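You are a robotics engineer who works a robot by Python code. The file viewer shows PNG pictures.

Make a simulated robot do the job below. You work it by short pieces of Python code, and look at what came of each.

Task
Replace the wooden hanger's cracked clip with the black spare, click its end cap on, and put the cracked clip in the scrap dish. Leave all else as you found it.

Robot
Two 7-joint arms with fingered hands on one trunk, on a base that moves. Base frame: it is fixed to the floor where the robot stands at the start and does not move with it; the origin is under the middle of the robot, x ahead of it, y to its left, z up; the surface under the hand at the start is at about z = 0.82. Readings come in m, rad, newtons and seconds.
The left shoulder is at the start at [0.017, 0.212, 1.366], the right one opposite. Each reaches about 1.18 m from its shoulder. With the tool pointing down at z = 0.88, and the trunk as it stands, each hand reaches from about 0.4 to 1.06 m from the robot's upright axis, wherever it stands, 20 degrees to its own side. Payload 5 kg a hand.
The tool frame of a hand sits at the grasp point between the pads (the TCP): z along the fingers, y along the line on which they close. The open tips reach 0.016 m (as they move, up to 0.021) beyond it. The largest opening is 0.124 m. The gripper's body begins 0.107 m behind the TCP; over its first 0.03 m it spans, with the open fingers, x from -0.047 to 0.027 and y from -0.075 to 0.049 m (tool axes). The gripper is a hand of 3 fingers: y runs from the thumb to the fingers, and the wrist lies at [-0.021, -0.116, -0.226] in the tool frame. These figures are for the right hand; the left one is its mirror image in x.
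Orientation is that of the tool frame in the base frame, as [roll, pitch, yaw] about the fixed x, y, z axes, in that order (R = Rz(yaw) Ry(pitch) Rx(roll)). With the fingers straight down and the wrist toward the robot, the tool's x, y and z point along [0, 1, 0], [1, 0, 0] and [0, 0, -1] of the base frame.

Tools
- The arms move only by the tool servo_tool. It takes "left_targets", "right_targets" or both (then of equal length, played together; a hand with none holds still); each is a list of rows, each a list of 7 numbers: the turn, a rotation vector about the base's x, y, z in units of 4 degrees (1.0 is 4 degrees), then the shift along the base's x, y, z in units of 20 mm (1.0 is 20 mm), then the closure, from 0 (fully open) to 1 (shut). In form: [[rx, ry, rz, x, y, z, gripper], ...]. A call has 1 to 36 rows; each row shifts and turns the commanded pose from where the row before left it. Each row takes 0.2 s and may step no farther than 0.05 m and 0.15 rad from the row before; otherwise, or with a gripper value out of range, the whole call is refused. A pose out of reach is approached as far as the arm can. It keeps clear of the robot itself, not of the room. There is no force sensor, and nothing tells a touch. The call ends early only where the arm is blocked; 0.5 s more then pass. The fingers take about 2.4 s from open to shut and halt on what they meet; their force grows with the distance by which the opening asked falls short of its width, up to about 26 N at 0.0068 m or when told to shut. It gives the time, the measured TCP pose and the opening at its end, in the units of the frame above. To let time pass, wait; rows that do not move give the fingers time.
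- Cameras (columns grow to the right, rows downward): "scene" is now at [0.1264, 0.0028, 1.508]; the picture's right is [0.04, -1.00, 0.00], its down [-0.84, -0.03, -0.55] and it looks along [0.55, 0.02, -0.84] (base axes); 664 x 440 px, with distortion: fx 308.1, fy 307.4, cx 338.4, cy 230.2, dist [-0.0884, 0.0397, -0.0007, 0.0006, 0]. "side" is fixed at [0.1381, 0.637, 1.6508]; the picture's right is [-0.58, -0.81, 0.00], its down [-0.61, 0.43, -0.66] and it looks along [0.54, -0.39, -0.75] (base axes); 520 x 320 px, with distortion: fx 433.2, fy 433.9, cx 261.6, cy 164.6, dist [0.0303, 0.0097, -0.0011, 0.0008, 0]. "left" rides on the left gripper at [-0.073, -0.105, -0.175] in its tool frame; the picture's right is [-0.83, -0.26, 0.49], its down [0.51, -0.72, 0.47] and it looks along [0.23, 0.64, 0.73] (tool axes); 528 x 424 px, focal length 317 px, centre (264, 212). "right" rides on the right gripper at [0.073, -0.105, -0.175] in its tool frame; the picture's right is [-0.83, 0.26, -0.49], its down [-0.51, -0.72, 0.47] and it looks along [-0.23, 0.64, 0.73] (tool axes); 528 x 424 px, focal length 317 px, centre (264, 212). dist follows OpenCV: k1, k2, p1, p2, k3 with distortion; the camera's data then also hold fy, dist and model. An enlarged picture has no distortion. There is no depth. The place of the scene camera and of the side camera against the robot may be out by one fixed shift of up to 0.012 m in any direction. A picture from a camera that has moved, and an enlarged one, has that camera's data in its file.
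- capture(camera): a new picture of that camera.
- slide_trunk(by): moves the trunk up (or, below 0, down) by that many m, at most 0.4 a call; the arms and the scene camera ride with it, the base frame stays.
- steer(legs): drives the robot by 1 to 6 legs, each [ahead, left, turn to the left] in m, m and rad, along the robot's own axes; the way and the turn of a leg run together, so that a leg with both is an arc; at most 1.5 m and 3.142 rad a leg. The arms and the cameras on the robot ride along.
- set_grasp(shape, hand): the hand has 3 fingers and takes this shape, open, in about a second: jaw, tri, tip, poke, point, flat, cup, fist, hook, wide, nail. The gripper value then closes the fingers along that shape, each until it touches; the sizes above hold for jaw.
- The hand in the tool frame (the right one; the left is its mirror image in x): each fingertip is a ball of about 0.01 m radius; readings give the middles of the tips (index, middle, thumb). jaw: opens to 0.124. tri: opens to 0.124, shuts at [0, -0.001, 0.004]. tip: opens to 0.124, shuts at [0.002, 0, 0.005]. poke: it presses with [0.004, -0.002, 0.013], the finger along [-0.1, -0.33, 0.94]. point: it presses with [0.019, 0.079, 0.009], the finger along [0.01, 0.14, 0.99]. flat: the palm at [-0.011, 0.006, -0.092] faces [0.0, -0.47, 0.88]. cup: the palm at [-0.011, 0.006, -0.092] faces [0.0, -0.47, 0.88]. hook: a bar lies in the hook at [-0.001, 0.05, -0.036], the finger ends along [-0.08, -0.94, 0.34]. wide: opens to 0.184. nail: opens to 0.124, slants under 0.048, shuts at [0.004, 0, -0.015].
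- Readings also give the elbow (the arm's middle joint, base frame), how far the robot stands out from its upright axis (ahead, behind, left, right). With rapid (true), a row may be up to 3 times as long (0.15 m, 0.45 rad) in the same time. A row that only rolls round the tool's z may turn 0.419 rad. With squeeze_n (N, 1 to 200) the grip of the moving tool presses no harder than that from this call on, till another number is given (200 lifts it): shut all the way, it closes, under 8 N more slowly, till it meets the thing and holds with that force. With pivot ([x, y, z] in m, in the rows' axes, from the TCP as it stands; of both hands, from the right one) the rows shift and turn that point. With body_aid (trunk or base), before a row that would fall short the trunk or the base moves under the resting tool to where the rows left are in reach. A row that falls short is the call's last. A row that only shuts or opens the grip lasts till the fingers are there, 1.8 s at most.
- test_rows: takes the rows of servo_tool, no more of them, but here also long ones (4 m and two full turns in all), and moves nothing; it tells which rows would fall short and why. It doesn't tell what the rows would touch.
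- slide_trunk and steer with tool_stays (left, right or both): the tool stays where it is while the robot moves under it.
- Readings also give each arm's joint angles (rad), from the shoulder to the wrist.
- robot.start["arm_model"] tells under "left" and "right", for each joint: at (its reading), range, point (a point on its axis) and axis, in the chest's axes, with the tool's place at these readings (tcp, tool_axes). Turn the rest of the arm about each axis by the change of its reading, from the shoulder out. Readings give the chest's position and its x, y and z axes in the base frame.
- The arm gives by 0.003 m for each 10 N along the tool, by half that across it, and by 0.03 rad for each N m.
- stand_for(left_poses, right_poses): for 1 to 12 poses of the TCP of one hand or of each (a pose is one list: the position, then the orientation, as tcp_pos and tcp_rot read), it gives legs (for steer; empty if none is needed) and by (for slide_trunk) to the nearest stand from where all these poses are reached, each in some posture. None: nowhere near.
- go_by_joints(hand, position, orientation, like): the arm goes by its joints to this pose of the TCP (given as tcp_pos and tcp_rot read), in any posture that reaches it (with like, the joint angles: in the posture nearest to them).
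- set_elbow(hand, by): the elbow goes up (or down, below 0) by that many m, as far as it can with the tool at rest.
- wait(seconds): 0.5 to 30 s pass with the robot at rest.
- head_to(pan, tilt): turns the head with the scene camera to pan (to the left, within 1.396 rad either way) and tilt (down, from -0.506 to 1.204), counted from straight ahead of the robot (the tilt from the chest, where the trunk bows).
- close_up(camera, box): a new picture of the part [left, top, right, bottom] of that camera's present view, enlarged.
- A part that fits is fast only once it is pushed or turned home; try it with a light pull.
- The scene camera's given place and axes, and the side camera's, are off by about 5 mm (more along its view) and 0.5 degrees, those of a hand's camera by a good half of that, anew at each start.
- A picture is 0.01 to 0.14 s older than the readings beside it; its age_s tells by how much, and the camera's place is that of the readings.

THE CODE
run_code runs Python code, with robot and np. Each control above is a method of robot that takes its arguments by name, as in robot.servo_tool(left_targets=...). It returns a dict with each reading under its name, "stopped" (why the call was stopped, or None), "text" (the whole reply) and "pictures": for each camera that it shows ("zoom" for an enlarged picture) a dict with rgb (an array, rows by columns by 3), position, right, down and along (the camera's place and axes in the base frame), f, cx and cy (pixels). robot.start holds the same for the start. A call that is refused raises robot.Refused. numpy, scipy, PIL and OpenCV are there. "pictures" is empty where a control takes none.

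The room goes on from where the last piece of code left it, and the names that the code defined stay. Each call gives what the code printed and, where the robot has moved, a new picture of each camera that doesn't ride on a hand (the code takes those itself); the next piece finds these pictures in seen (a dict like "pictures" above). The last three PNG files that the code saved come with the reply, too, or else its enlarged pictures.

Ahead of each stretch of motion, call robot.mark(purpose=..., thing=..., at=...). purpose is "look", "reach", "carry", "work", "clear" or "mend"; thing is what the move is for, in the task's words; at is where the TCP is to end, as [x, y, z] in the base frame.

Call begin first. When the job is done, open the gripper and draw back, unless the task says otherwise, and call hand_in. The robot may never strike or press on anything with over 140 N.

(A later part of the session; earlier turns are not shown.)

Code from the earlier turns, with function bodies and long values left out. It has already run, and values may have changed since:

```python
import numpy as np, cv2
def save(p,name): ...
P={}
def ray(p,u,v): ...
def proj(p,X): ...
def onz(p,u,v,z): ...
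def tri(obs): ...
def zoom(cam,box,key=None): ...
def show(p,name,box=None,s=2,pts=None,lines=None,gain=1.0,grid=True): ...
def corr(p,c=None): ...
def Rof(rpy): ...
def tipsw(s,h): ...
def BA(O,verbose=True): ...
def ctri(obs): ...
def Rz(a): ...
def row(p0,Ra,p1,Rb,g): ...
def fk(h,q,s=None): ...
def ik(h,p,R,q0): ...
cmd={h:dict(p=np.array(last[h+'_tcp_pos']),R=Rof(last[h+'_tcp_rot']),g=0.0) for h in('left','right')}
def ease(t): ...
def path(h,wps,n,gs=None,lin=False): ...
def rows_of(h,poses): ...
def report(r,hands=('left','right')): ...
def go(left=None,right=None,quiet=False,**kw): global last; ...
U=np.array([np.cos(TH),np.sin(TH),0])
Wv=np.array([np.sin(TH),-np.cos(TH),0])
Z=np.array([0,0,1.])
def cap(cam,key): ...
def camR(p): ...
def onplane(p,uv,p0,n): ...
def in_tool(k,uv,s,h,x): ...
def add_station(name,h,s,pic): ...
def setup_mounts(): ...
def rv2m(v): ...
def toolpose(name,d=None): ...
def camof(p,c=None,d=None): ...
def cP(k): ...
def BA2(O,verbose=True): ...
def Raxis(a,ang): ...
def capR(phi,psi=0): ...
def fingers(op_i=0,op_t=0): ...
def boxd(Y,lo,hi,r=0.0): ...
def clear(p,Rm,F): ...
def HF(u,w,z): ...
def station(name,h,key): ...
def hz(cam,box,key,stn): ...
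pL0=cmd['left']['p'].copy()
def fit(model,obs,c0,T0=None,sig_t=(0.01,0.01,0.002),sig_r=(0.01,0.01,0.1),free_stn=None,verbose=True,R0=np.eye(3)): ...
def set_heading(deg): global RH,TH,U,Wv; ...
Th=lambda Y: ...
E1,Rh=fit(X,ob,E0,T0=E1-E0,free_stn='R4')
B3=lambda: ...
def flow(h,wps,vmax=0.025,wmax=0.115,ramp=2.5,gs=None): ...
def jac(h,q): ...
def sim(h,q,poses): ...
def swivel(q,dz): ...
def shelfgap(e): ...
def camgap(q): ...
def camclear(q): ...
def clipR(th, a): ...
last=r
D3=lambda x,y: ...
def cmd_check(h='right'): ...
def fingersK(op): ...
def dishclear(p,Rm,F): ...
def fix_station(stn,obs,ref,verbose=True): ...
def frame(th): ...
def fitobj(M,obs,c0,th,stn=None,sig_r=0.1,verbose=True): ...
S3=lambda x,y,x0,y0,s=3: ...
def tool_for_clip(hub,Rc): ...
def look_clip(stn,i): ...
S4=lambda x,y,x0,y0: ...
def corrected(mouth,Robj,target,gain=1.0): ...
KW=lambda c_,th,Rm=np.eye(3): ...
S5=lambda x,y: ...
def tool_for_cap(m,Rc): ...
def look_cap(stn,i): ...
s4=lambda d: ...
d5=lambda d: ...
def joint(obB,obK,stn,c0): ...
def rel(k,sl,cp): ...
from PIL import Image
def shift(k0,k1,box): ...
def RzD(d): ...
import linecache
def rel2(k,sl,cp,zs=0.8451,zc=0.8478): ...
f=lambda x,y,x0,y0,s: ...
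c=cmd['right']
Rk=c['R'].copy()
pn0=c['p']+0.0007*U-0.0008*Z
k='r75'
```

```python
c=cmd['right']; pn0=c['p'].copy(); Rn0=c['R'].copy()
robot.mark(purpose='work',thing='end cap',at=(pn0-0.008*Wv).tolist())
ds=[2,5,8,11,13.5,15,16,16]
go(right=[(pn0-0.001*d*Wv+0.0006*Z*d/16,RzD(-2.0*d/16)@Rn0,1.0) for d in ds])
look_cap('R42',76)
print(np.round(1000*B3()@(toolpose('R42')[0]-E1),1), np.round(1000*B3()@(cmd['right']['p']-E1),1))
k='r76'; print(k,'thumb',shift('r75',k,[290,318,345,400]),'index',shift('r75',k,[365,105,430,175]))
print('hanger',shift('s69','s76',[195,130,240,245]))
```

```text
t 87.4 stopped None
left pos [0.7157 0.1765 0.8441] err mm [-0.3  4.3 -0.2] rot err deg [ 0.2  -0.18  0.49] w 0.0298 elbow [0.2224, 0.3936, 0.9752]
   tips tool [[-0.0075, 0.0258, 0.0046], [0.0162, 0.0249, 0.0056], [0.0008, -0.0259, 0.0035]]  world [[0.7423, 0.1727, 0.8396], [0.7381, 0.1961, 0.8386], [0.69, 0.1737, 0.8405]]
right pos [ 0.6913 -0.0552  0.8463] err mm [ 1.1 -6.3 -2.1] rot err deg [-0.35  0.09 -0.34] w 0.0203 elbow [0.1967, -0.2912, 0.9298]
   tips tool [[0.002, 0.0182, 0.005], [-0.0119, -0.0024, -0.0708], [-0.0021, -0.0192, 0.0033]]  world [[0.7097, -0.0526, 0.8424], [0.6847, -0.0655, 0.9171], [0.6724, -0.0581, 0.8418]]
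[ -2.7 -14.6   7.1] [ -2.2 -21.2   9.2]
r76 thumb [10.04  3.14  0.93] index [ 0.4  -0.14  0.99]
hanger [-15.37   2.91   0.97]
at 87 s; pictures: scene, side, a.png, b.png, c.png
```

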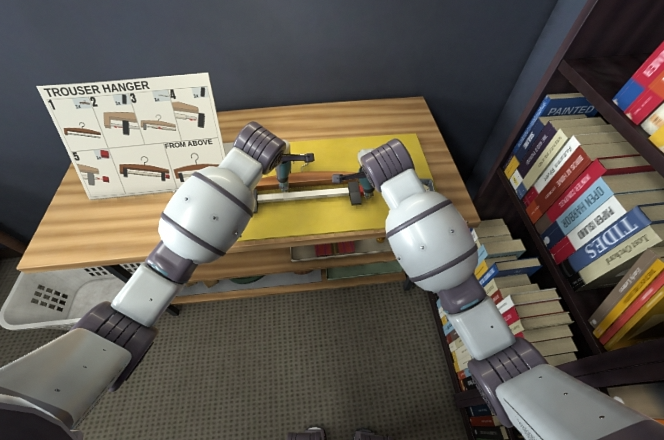

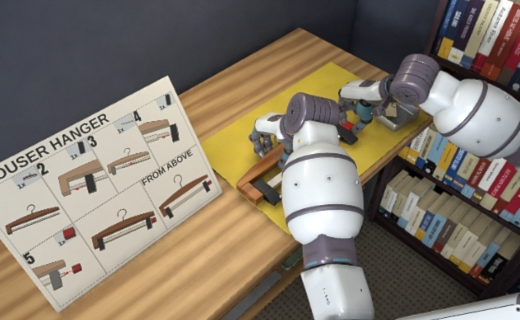

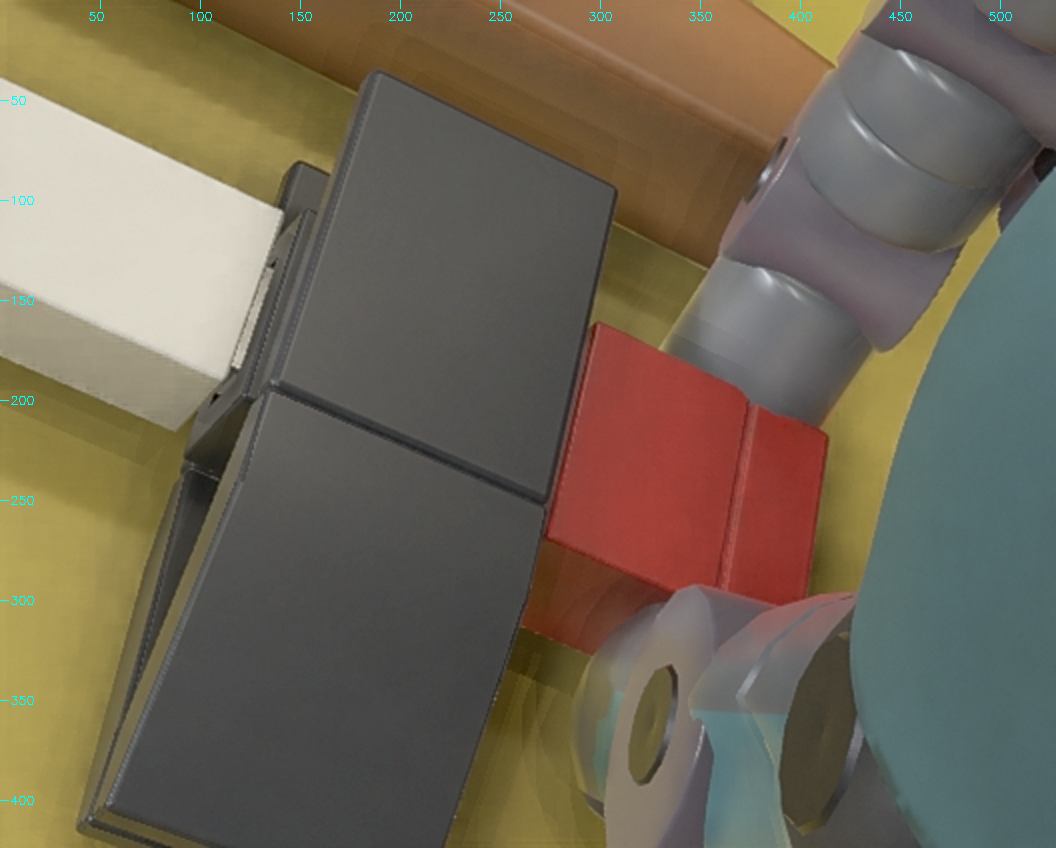

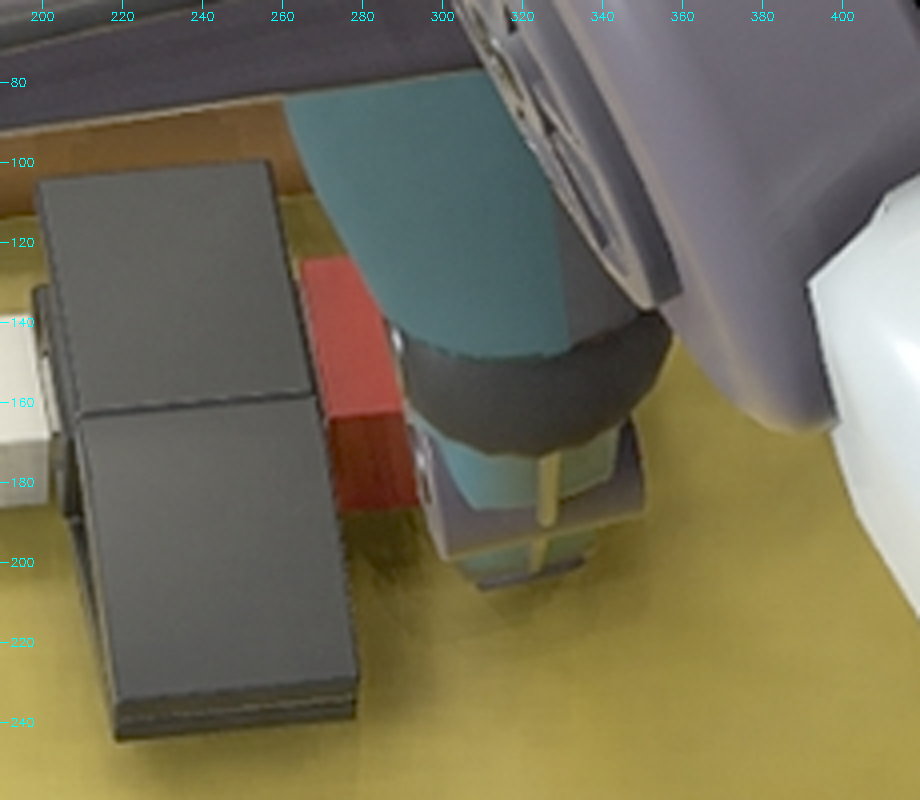

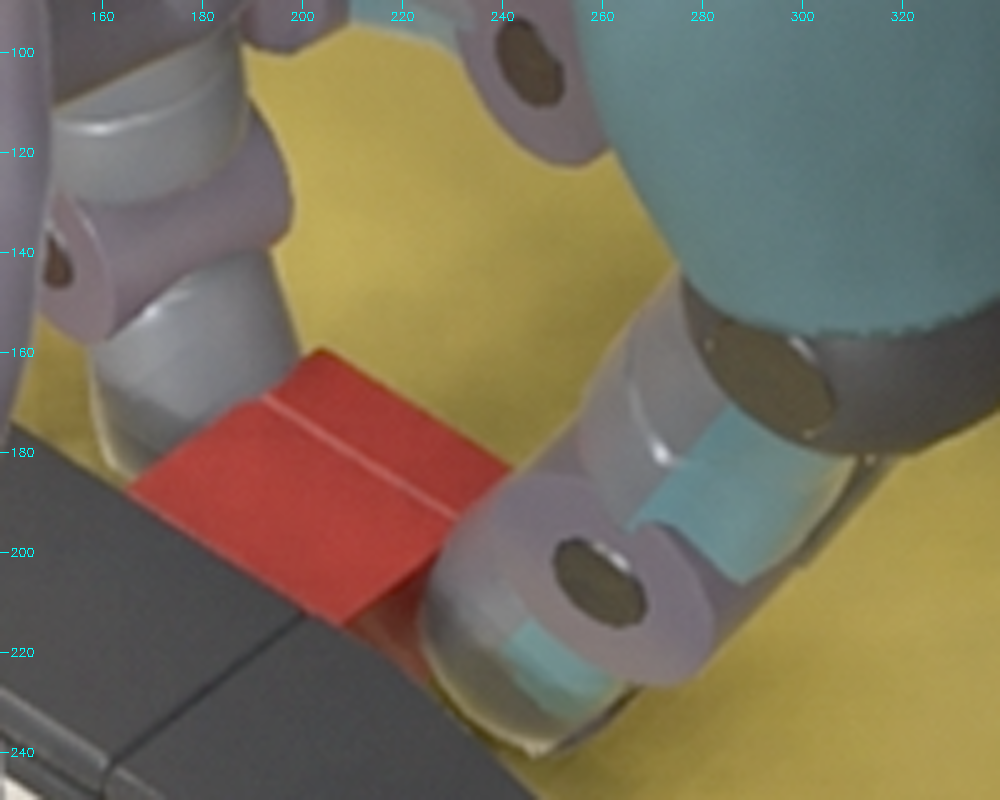

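```python
rel('r75',[(131,95),(101,176)],[(289,155),(260,260),(405,214)])
rel('r76',[(142,106),(114,189)],[(298,161),(272,268),(414,217)])
show(P['r76'],'a.png',box=[100,70,330,300],s=4,gain=1.5)
show(P['s76'],'b.png',box=[180,95,340,205],s=7,gain=1.3)
```

```text
r75 sleeve end [ -1.2 -58.8   5.8] mouth [ -2.1 -26.9   8.5] gap 31.9 yaw -0.7
r76 sleeve end [ -1.  -66.3   5.8] mouth [ -2.2 -34.9   8.5] gap 31.4 yaw -1.3
at 87 s; pictures: a.png, b.png
```

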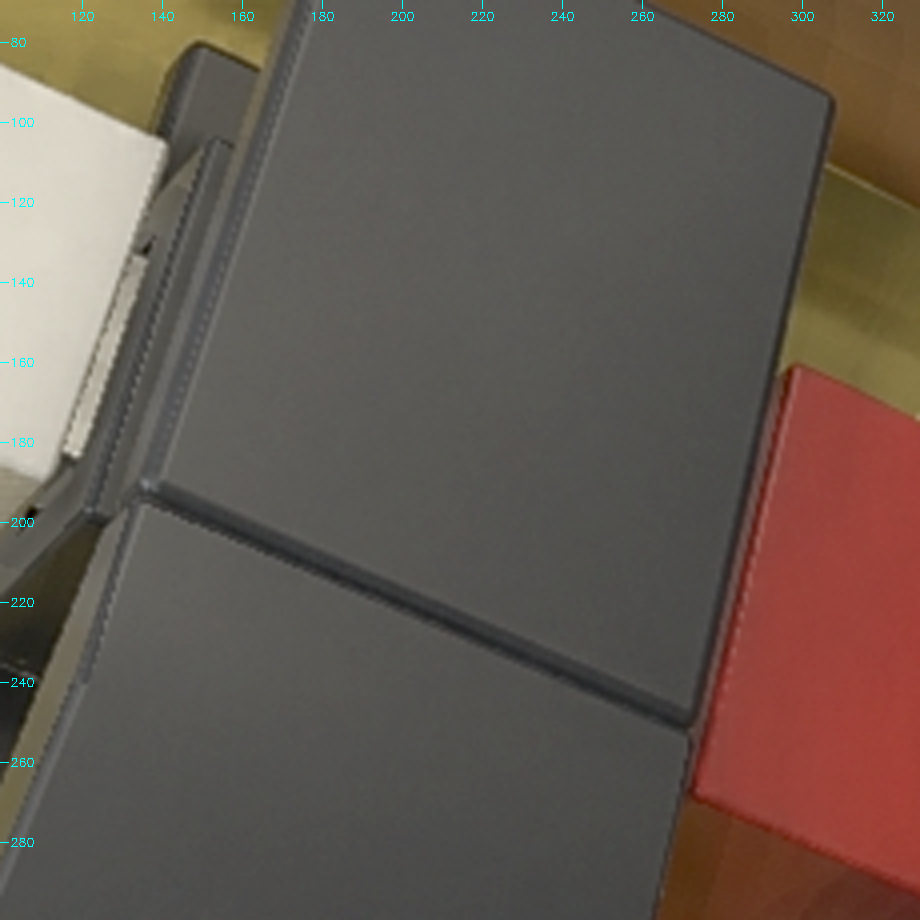

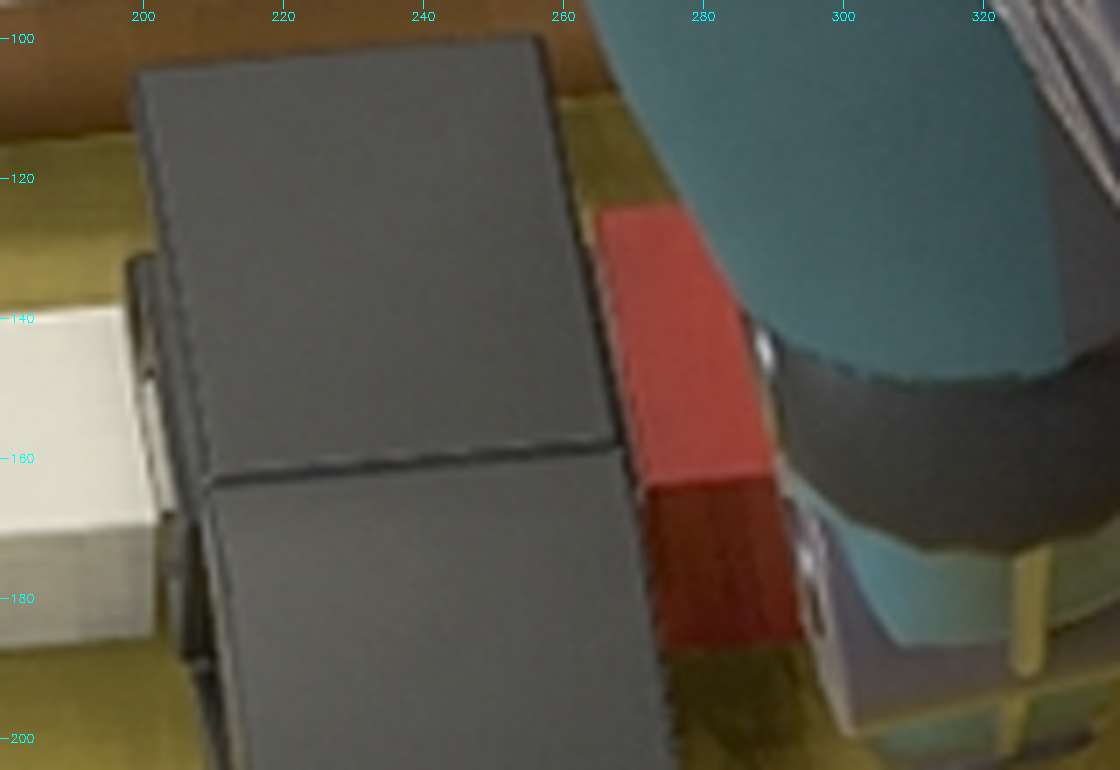

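```python
robot.mark(purpose='work',thing='end cap',at=(pn0+0.001*Wv).tolist())
ds=[14,10.5,6.5,3,0,-2,-3,-3]
go(right=[(pn0-0.001*d*Wv+0.0006*Z,RzD(-2.0*max(d,0)/16)@Rn0,1.0) for d in ds])
look_cap('R43',77)
print(np.round(1000*B3()@(toolpose('R43')[0]-E1),1), np.round(1000*B3()@(cmd['right']['p']-E1),1))
k='r77'; print(k,'thumb',shift('r75',k,[290,318,345,400]),'index',shift('r75',k,[365,105,430,175]))
print('hanger',shift('s69','s77',[120,130,205,195]))
```

```text
t 89.1 stopped None
left pos [0.715  0.1713 0.8453] err mm [-1.  -0.9  1. ] rot err deg [-0.17 -0.06 -0.03] w 0.0297 elbow [0.2221, 0.3926, 0.9716]
   tips tool [[-0.0088, 0.0256, 0.0046], [0.0154, 0.0257, 0.0054], [-0.0006, -0.0255, 0.0037]]  world [[0.7415, 0.1659, 0.8407], [0.7385, 0.1899, 0.8399], [0.6898, 0.1673, 0.8416]]
right pos [ 0.6922 -0.0648  0.8472] err mm [-1.   2.9 -1.2] rot err deg [ 0.15  0.29 -0.22] w 0.0204 elbow [0.1987, -0.3044, 0.9335]
   tips tool [[0.002, 0.0182, 0.005], [-0.0119, -0.0024, -0.0708], [0.0008, -0.0187, 0.0026]]  world [[0.7105, -0.0615, 0.8433], [0.6862, -0.076, 0.9179], [0.6737, -0.0654, 0.8434]]
[-2.4 -3.6  8. ] [-2.2 -2.2  9.2]
r77 thumb [-0.31 -3.84  0.96] index [ 0.31 -0.26  0.99]
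hanger [2.27 1.02 1.  ]
at 89 s; pictures: scene, side, a.png, b.png, c.png
```

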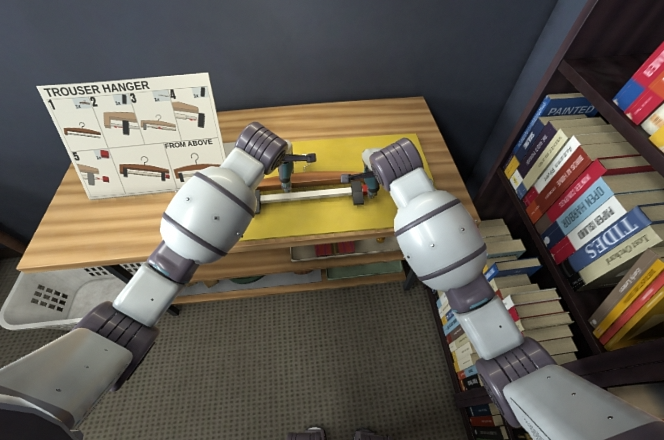

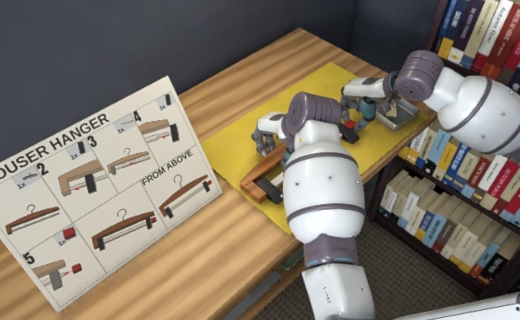

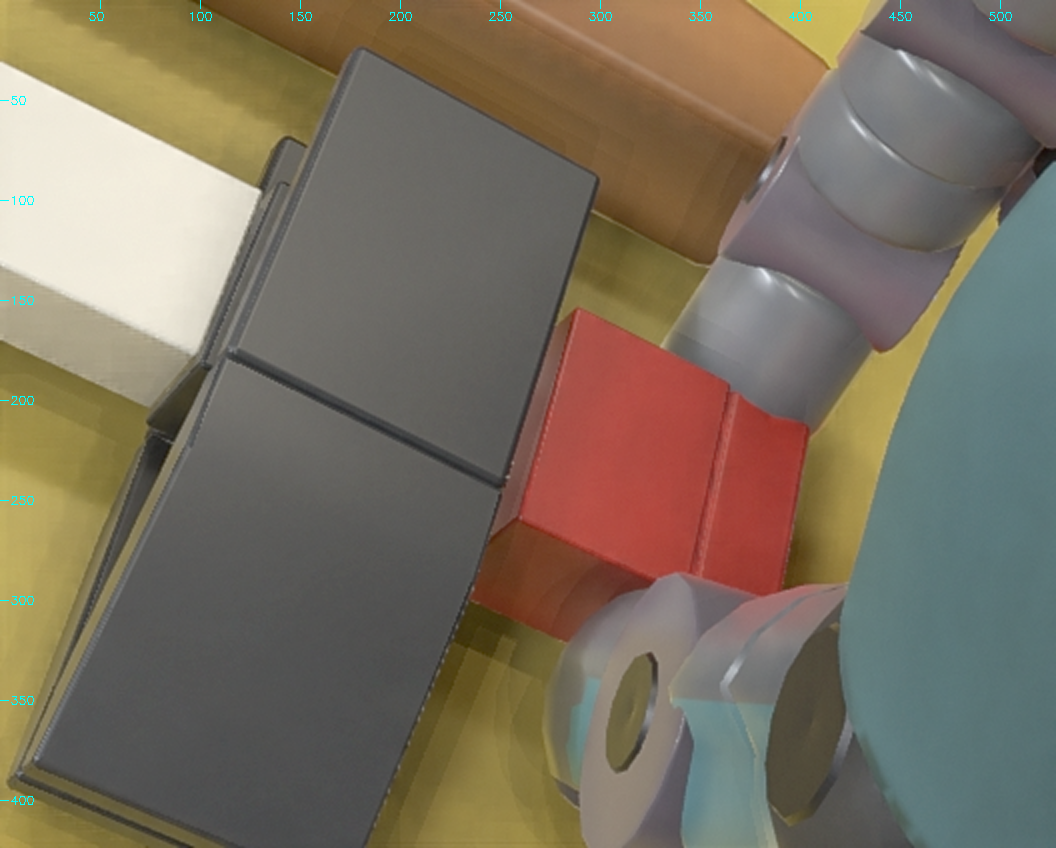

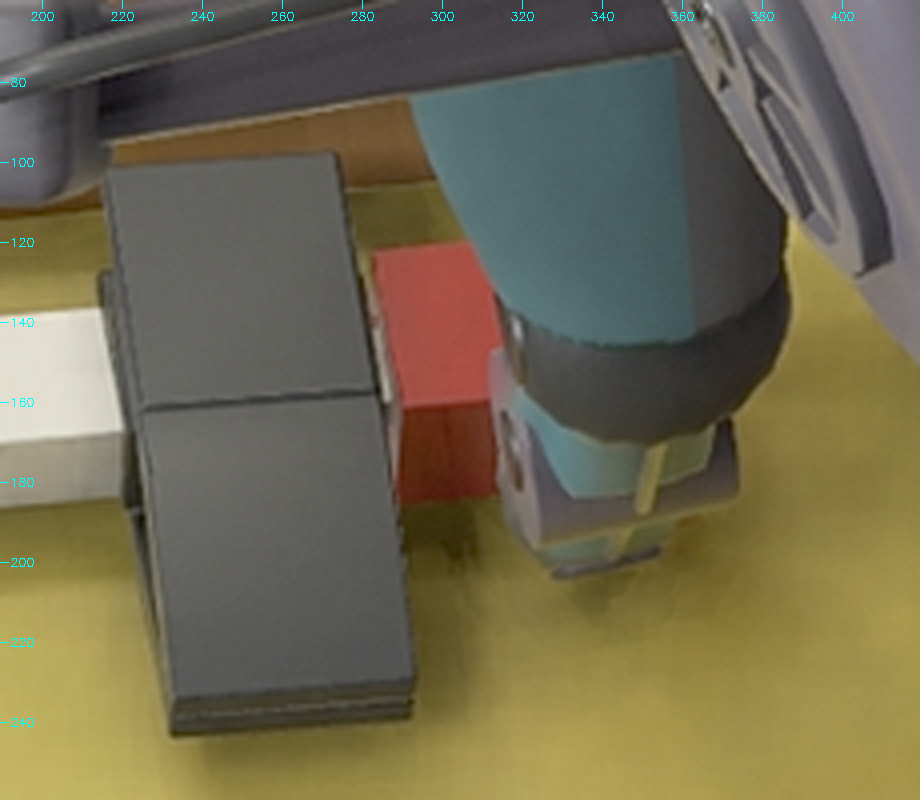

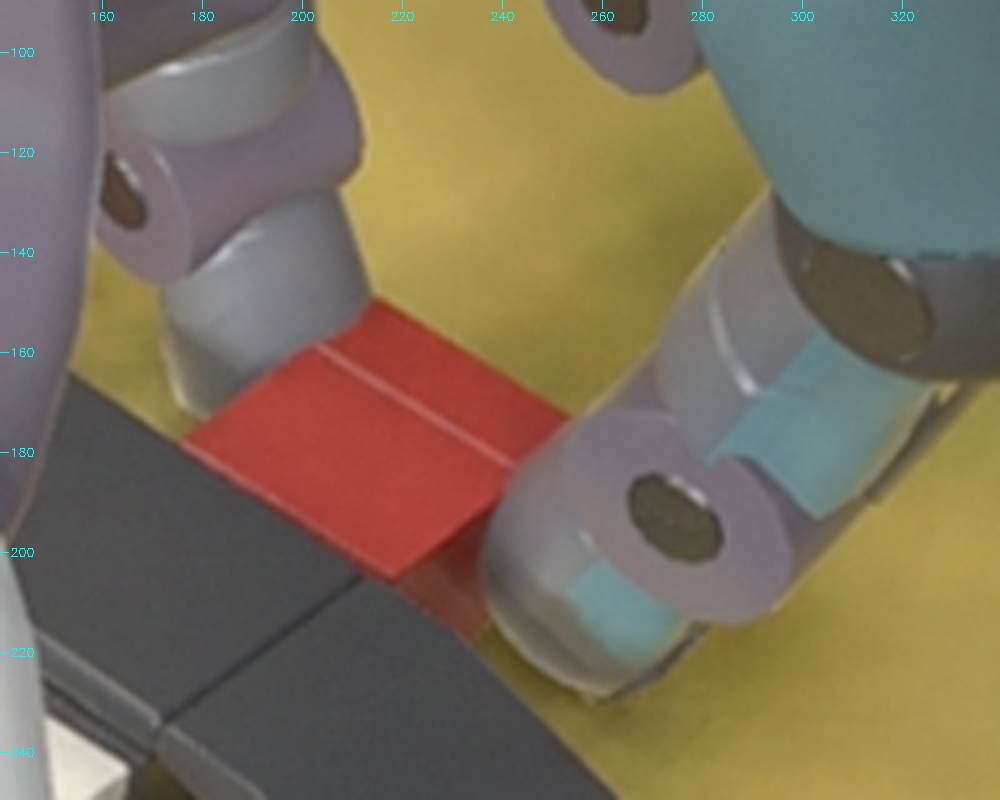

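```python
print('sleeve',shift('r75','r77',[85,70,135,200]),'capFL',shift('r75','r77',[280,148,320,180]),'capNL',shift('r75','r77',[250,245,290,275]),'seam',shift('r75','r77',[340,210,410,280]))
print('sleeve',shift('r74','r75',[85,70,140,200]),'capFL',shift('r74','r75',[284,148,324,180]),'capNL',shift('r74','r75',[255,245,295,275]))
print('sleeve',shift('r73','r74',[85,70,140,200]),'capFL',shift('r73','r74',[284,148,324,180]),'capNL',shift('r73','r74',[255,245,295,275]))
print('scene: sleeve end',shift('s75','s77',[195,132,219,190]),'cap',shift('s75','s77',[279,118,300,190]),'hand',shift('s75','s77',[310,100,380,205]))
print('vs rest',shift('s69','s77',[195,132,219,190]))
rel('r77',[(131,95),(101,176)],[(288.5,154),(259.5,259),(404.5,213)])
rel2('r77',[(131,95),(101,176)],[(288.5,154),(259.5,259),(404.5,213)])
show(P['r77'],'a.png',box=[90,70,320,300],s=4,gain=1.5)
```

```text
sleeve [-0.78  0.02  0.99] capFL [-0.6  -0.51  0.77] capNL [-0.69 -1.02  0.97] seam [-0.99  1.2   0.88]
sleeve [-5.62 -0.79  0.99] capFL [-4.15 -0.1   0.91] capNL [-4.73  1.16  0.98]
sleeve [-1.72 -5.32  1.  ] capFL [-1.21 -6.09  0.84] capNL [-1.01 -5.96  0.97]
scene: sleeve end [ 2.43 -1.09  0.99] cap [ 2.43 -1.37  0.92] hand [ 2.48 -1.41  0.94]
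vs rest [0.64 1.23 0.99]
r77 sleeve end [ -0.7 -57.9   5.8] mouth [ -1.5 -26.    8.5] gap 31.8 yaw -0.8
r77 gap 31.85 cap len 27.27 cap wid 23.52 sleeve wid 18.16 u off -0.82
at 89 s; pictures: a.png
```

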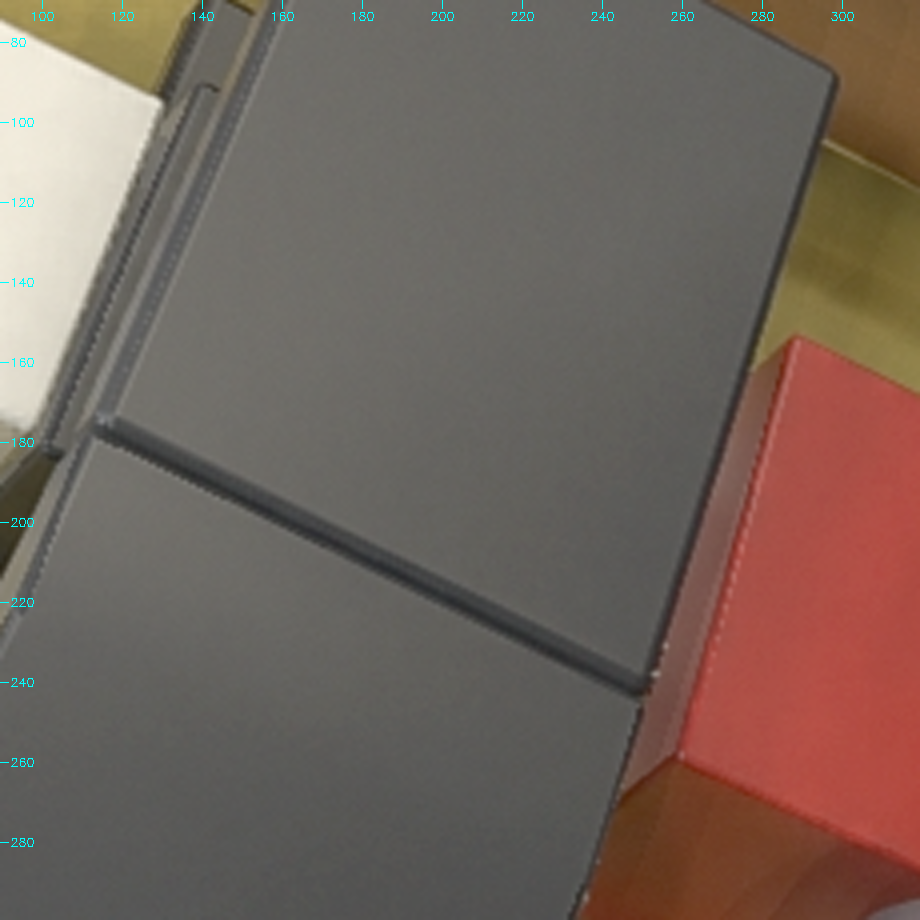

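```python
c=cmd['right']; p6=c['p'].copy(); Rk=c['R'].copy()
robot.mark(purpose='work',thing='end cap',at=(p6+0.0012*Wv).tolist())
go(right=[(p6+0.001*d*Wv,Rk,1.0) for d in (0.6,1.2)])
look_cap('R44',78)
print(np.round(1000*B3()@(toolpose('R44')[0]-E1),1), np.round(1000*B3()@(cmd['right']['p']-E1),1))
print('sleeve',shift('r77','r78',[85,70,135,200]),'capFL',shift('r77','r78',[280,148,320,180]),'capNL',shift('r77','r78',[250,245,290,275]))
print('scene: sleeve end',shift('s77','s78',[197,132,221,190]),'cap',shift('s77','s78',[281,118,302,190]),'hand',shift('s77','s78',[312,100,382,205]))
```

```text
t 90.0 stopped None
left pos [0.715  0.1708 0.8453] err mm [-1.  -1.4  1. ] rot err deg [-0.22 -0.06 -0.08] w 0.0297 elbow [0.2221, 0.3926, 0.9716]
   tips tool [[-0.0088, 0.0256, 0.0046], [0.0144, 0.0242, 0.0049], [-0.0006, -0.0255, 0.0037]]  world [[0.7415, 0.1654, 0.8408], [0.7371, 0.1882, 0.8404], [0.6898, 0.1669, 0.8416]]
right pos [ 0.6937 -0.0661  0.8474] err mm [ 0.3  2.8 -1. ] rot err deg [0.27 0.19 0.07] w 0.0204 elbow [0.1988, -0.3038, 0.9342]
   tips tool [[0.002, 0.0182, 0.005], [-0.0119, -0.0024, -0.0708], [0.0008, -0.0187, 0.0026]]  world [[0.712, -0.0627, 0.8435], [0.6877, -0.0774, 0.9181], [0.6752, -0.0668, 0.8436]]
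[-1.3 -1.9  7.7] [-2.2 -1.   9.2]
sleeve [-2.45 -1.24  0.99] capFL [-1.94 -0.9   0.94] capNL [-1.98 -1.03  0.99]
scene: sleeve end [ 2.45 -0.92  0.99] cap [ 2.33 -1.63  0.93] hand [ 3.68 -1.21  0.95]
at 90 s; pictures: scene, side, a.png, b.png, c.png
```

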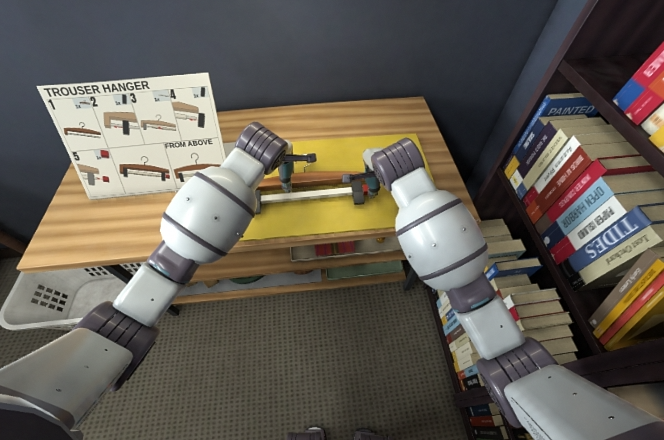

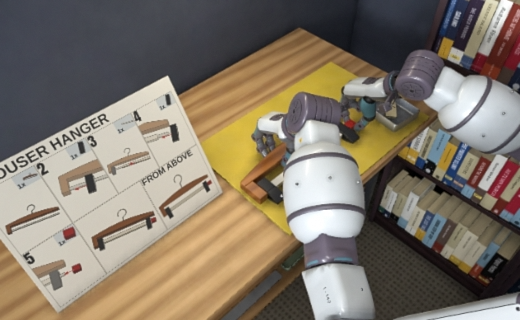

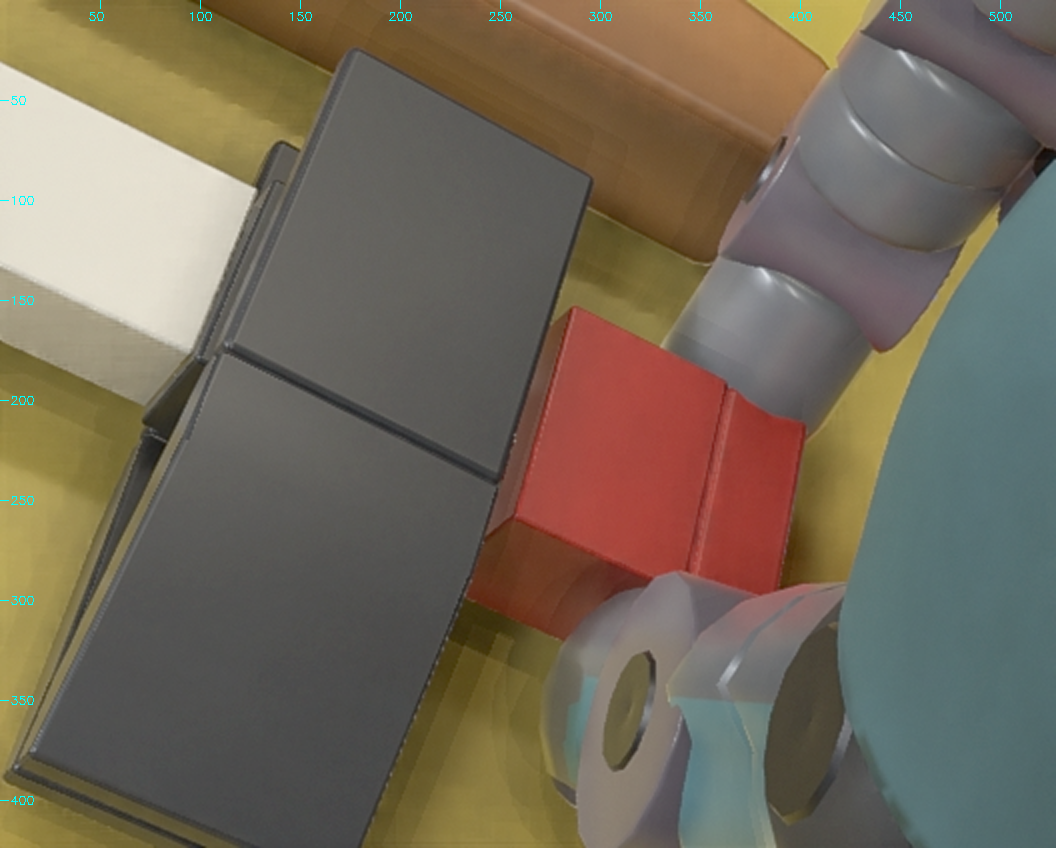

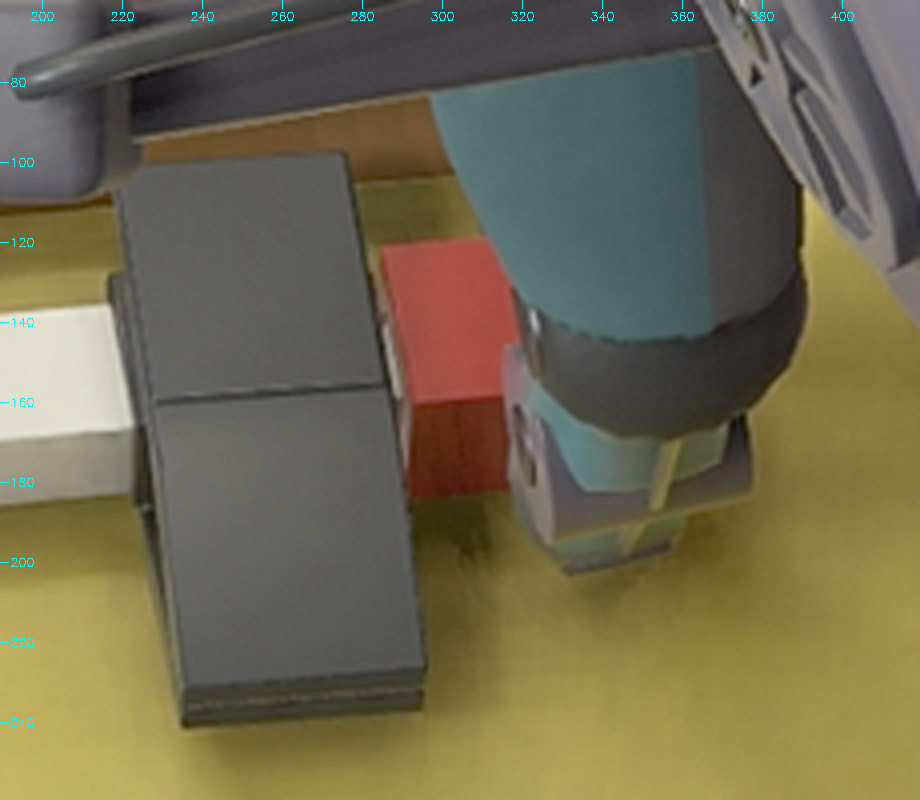

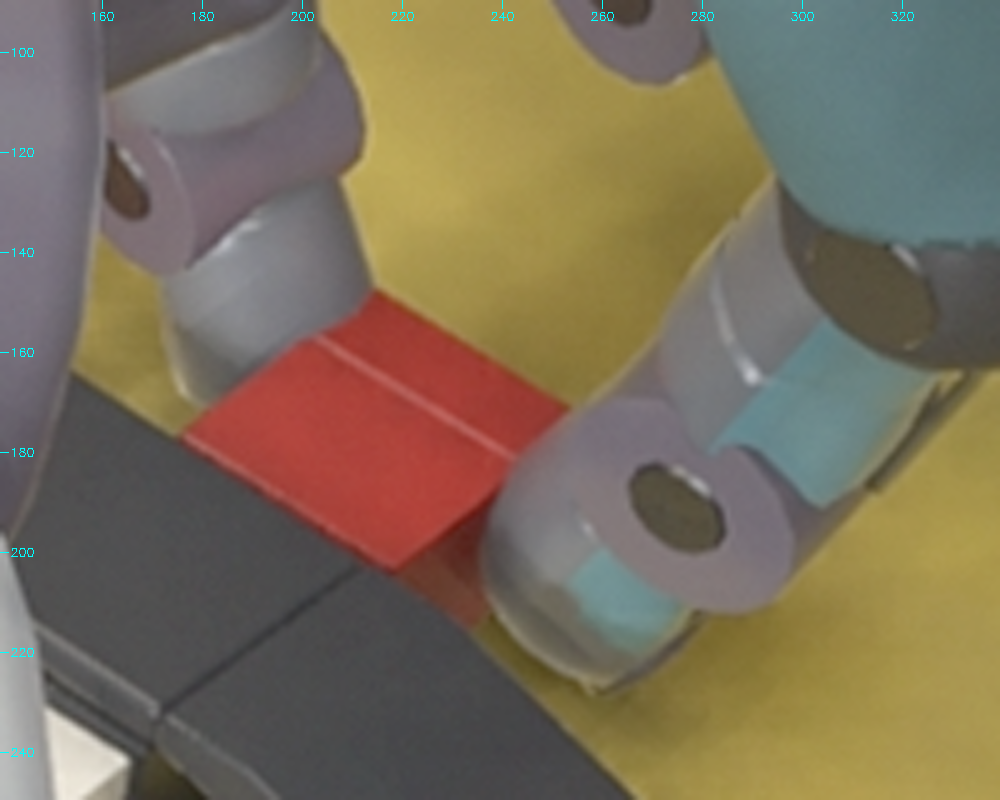

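```python
print(pL0,cmd['left']['p'],np.round(1000*B3()@(pL0-cmd['left']['p']),1))
print({k:robot.start[k] for k in robot.start if 'tcp' in k or 'elbow' in k})
c=dict(cmd['right']); pr=c['p']-0.0025*Wv-0.0012*U
saved=dict(cmd['right']); cmd['right']=dict(p=pr,R=c['R'],g=0.77)
RW=flow('right',[(pr+0.035*Z,c['R'],0.77),(pr+np.array([-0.012,-0.008,0.08]),c['R'],0.5),(pr+np.array([-0.05,-0.025,0.135]),c['R'],0.0)],vmax=0.022)
cmd['right']=saved
print(len(RW))
for p,R,g in RW: print(np.round(p,3),round(g,2))
out=sim('right',last['right_joint angles'],RW); print(out)
```

```text
[0.7202 0.1405 0.8443] [0.716  0.1722 0.8443] [-0.8 32.   0. ]
{'left_tcp_pos': [0.7969, 0.2321, 0.993], 'left_tcp_rot': [3.141, 0.001, 1.572], 'left_elbow': [0.3075, 0.4225, 1.0485], 'right_tcp_pos': [0.6216, -0.2717, 0.98], 'right_tcp_rot': [3.14, 0.0, 1.571], 'right_elbow': [0.1626, -0.4141, 0.9569]}
10
[ 0.692 -0.067  0.852] 0.77
[ 0.692 -0.067  0.864] 0.77
[ 0.692 -0.067  0.884] 0.77
[ 0.688 -0.069  0.904] 0.69
[ 0.682 -0.073  0.922] 0.55
[ 0.674 -0.077  0.94 ] 0.41
[ 0.664 -0.082  0.957] 0.27
[ 0.652 -0.087  0.972] 0.12
[ 0.644 -0.091  0.981] 0.03
[ 0.642 -0.092  0.983] 0.0
[(array([ 0.5085,  0.2314, -0.4808,  1.7894,  0.0479, -1.3282,  0.4473]), array([ 0.198 , -0.3049,  0.9325])), (array([ 0.5179,  0.2313, -0.4779,  1.8058,  0.0537, -1.3528,  0.4444]), array([ 0.2021, -0.3049,  0.9342])), (array([ 0.5345,  0.2306, -0.4728,  1.8317,  0.0634, -1.3939,  0.4398]), array([ 0.2093, -0.3047,  0.9374])), (array([ 0.5457,  0.2341, -0.4656,  1.8652,  0.0745, -1.4358,  0.4354]), array([ 0.2141, -0.3066,  0.94  ])), (array([ 0.5517,  0.241 , -0.4567,  1.9045,  0.0864, -1.4778,  0.4316]), array([ 0.2165, -0.3101,  0.9419])), (array([ 0.5564,  0.2479, -0.4476,  1.9453,  0.0979, -1.5201,  0.4287]), array([ 0.2184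, -0.3137,  0.9436])), (array([ 0.5567,  0.2563, -0.4382,  1.9899,  0.1087, -1.5617,  0.4273]), array([ 0.2183, -0.3178,  0.9446])), (array([ 0.5545,  0.2653, -0.4285,  2.0361,  0.1192, -1.6026,  0.4267]), array([ 0.2171, -0.3224,  0.9452])), (array([ 0.5526,  0.2708, -0.4223,  2.0641,  0.1256, -1.6268,  0.4267]), array([ 0.2161, -0.3251,  0.9455])), (array([ 0.5519,  0.2727, -0.4203,  2.0734,  0.1277, -1.6348,  0.4267]), array([ 0.2158, -0.326 ,  0.9456]))]
at 90 s; pictures: none, as the robot has not moved
```

```python
print([ (j['range']) for j in robot.start['arm_model']['right']['joints']] if 'joints' in robot.start['arm_model']['right'] else robot.start['arm_model']['right'].keys())
c=dict(cmd['right']); Rk=c['R']; pe=c['p']-0.0025*Wv
RR=[(pe,Rk,1.0),(pe,Rk,0.77),(pr+0.001*Z,Rk,0.77)]+RW
L0=(cmd['left']['p'].copy(),cmd['left']['R'].copy(),1.0)
LS=path('left',[(pL0,cmd['left']['R'],1.0)],6)
LL=[L0]*7+LS
t=robot.test_rows(right_targets=rows_of('right',RR),left_targets=rows_of('left',LL)); print(t['text'])
robot.mark(purpose='clear',thing='end cap',at=RW[-1][0].tolist())
go(right=RR,left=LL)
print(shelfgap(last['right_elbow']))
zoom('scene',[300,150,440,243],'s79'); show(P['s79'],'a.png',gain=1.3)
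hz('right',[120,200,330,400],'r79',None) if False else None
```

```text
dict_keys(['at', 'range', 'point', 'axis', 'slides', 'tcp', 'tool_axes'])
every row is in reach
left fingertips at the last pose, as now bent (base frame): [[0.747, 0.135, 0.839], [0.742, 0.158, 0.839], [0.695, 0.136, 0.84]]
right fingertips at the last pose, as now bent (base frame): [[0.66, -0.088, 0.98], [0.636, -0.103, 1.054], [0.623, -0.092, 0.979]]
t 93.6 stopped None
left pos [0.7198 0.1439 0.8449] err mm [-0.4  3.4  0.6] rot err deg [-0.05 -0.04 -0.03] w 0.0298 elbow [0.234, 0.3747, 0.9682]
   tips tool [[-0.0088, 0.0256, 0.0046], [0.0152, 0.0248, 0.0045], [-0.0002, -0.0259, 0.0036]]  world [[0.7463, 0.1385, 0.8403], [0.7424, 0.1622, 0.8404], [0.6942, 0.1403, 0.8413]]
right pos [ 0.6408 -0.0914  0.984 ] err mm [-1.   0.2  0.6] rot err deg [ 0.1   0.17 -0.11] w 0.0747 elbow [0.2159, -0.3263, 0.9463]
   tips tool [[-0.0001, 0.0483, 0.0053], [-0.0129, -0.0037, -0.0574], [0.0003, -0.0487, 0.0037]]  world [[0.6892, -0.0879, 0.9818], [0.6344, -0.1038, 1.0413], [0.5926, -0.0949, 0.9772]]
0.07371297510000005
at 94 s; pictures: scene, side, a.png
```

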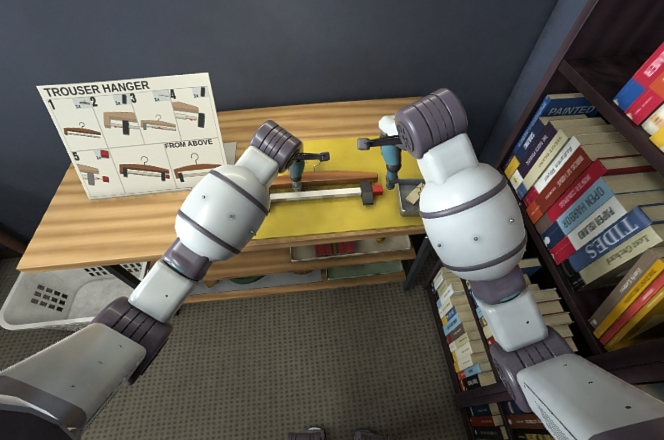

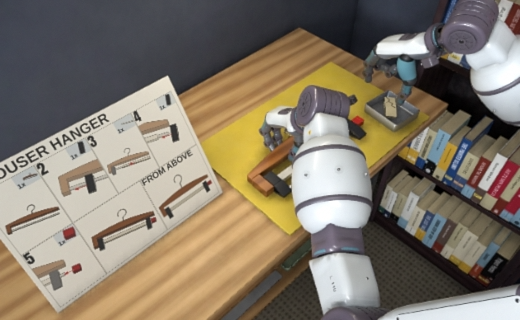

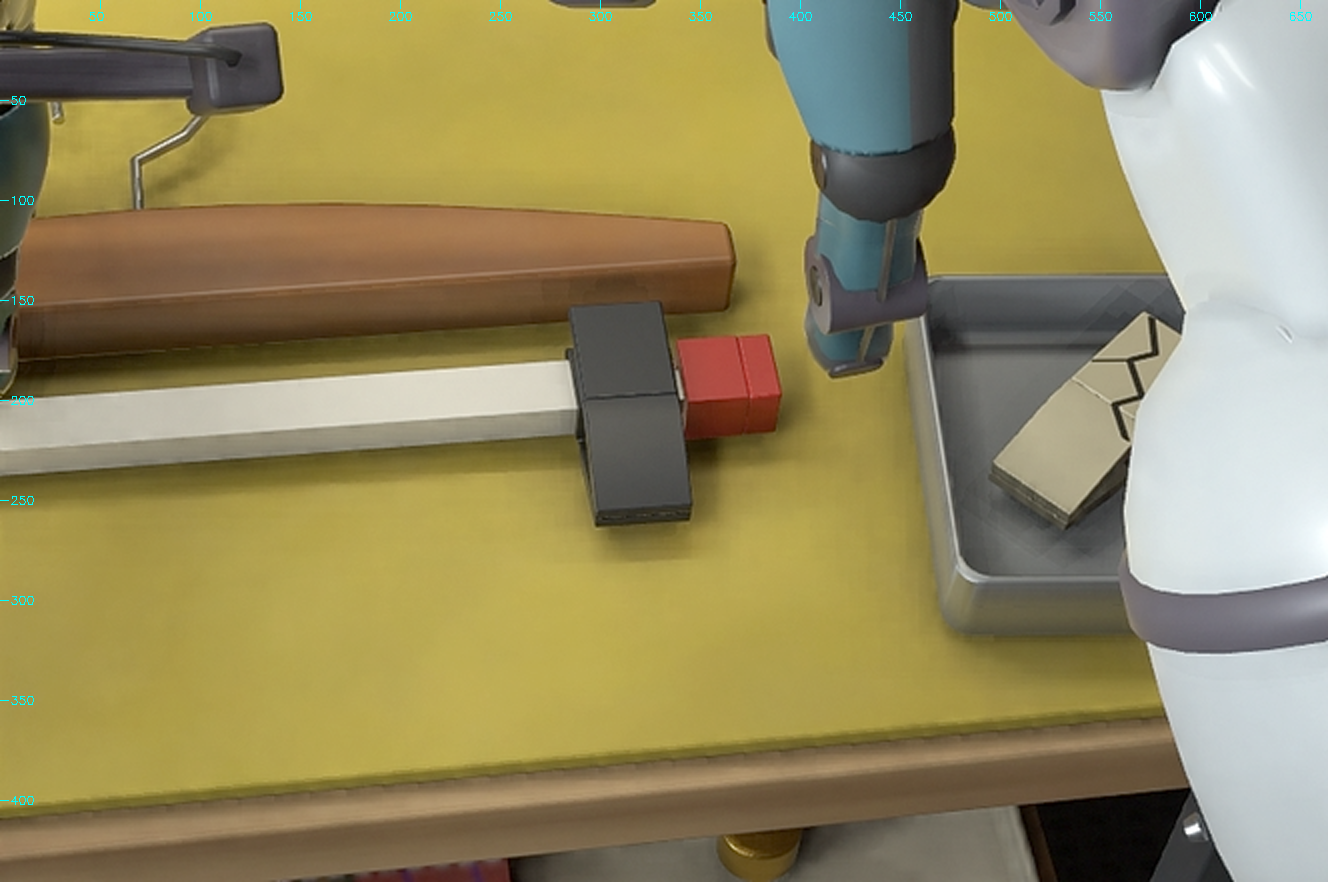

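```python
c=dict(cmd['left']); RL=c['R']; pl=c['p'].copy()
saved=dict(cmd['left']); cmd['left']=dict(p=pl,R=RL,g=0.68)
LW=flow('left',[(pl+0.045*Z,RL,0.68),(pl+np.array([-0.012,0.008,0.09]),RL,0.45),(pl+np.array([-0.05,0.025,0.14]),RL,0.0)],vmax=0.022)
cmd['left']=saved
LL=[(pl,RL,0.68)]+LW
t=robot.test_rows(left_targets=rows_of('left',LL)); print(t['text'])
robot.mark(purpose='clear',thing='wooden hanger',at=LW[-1][0].tolist())
go(left=LL)
zoom('scene',[235,130,445,269],'s80'); show(P['s80'],'a.png',gain=1.3)
zoom('side',[235,60,445,230],'d80'); show(P['d80'],'b.png',gain=1.3)
p=robot.capture(camera='right')['pictures']['right']; Image.fromarray(p['rgb']).resize((1056,848)).save('c.png')
```

```text
every row is in reach
left fingertips at the last pose, as now bent (base frame): [[0.697, 0.16, 0.979], [0.693, 0.184, 0.979], [0.645, 0.162, 0.98]]
t 99.1 stopped None
left pos [0.6693 0.1654 0.9852] err mm [-0.9 -0.1  0.9] rot err deg [-0.15 -0.17 -0.03] w 0.077 elbow [0.2452, 0.4111, 0.995]
   tips tool [[-0.0095, 0.0506, 0.0057], [0.0156, 0.049, 0.005], [-0.0004, -0.0499, 0.0042]]  world [[0.7207, 0.1626, 0.9797], [0.7158, 0.1873, 0.9803], [0.6199, 0.1584, 0.9809]]
right pos [ 0.6409 -0.0915  0.9839] err mm [-0.9  0.1  0.5] rot err deg [ 0.1   0.17 -0.11] w 0.1179 elbow [0.214, -0.3249, 0.9476]
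   tips tool [[0.0001, 0.0704, 0.0034], [-0.0129, -0.0037, -0.0574], [0.0003, -0.0734, 0.0017]]  world [[0.7112, -0.0861, 0.985], [0.6345, -0.1039, 1.0412], [0.5679, -0.0968, 0.9775]]
at 101 s; pictures: scene, side, a.png, b.png, c.png
```

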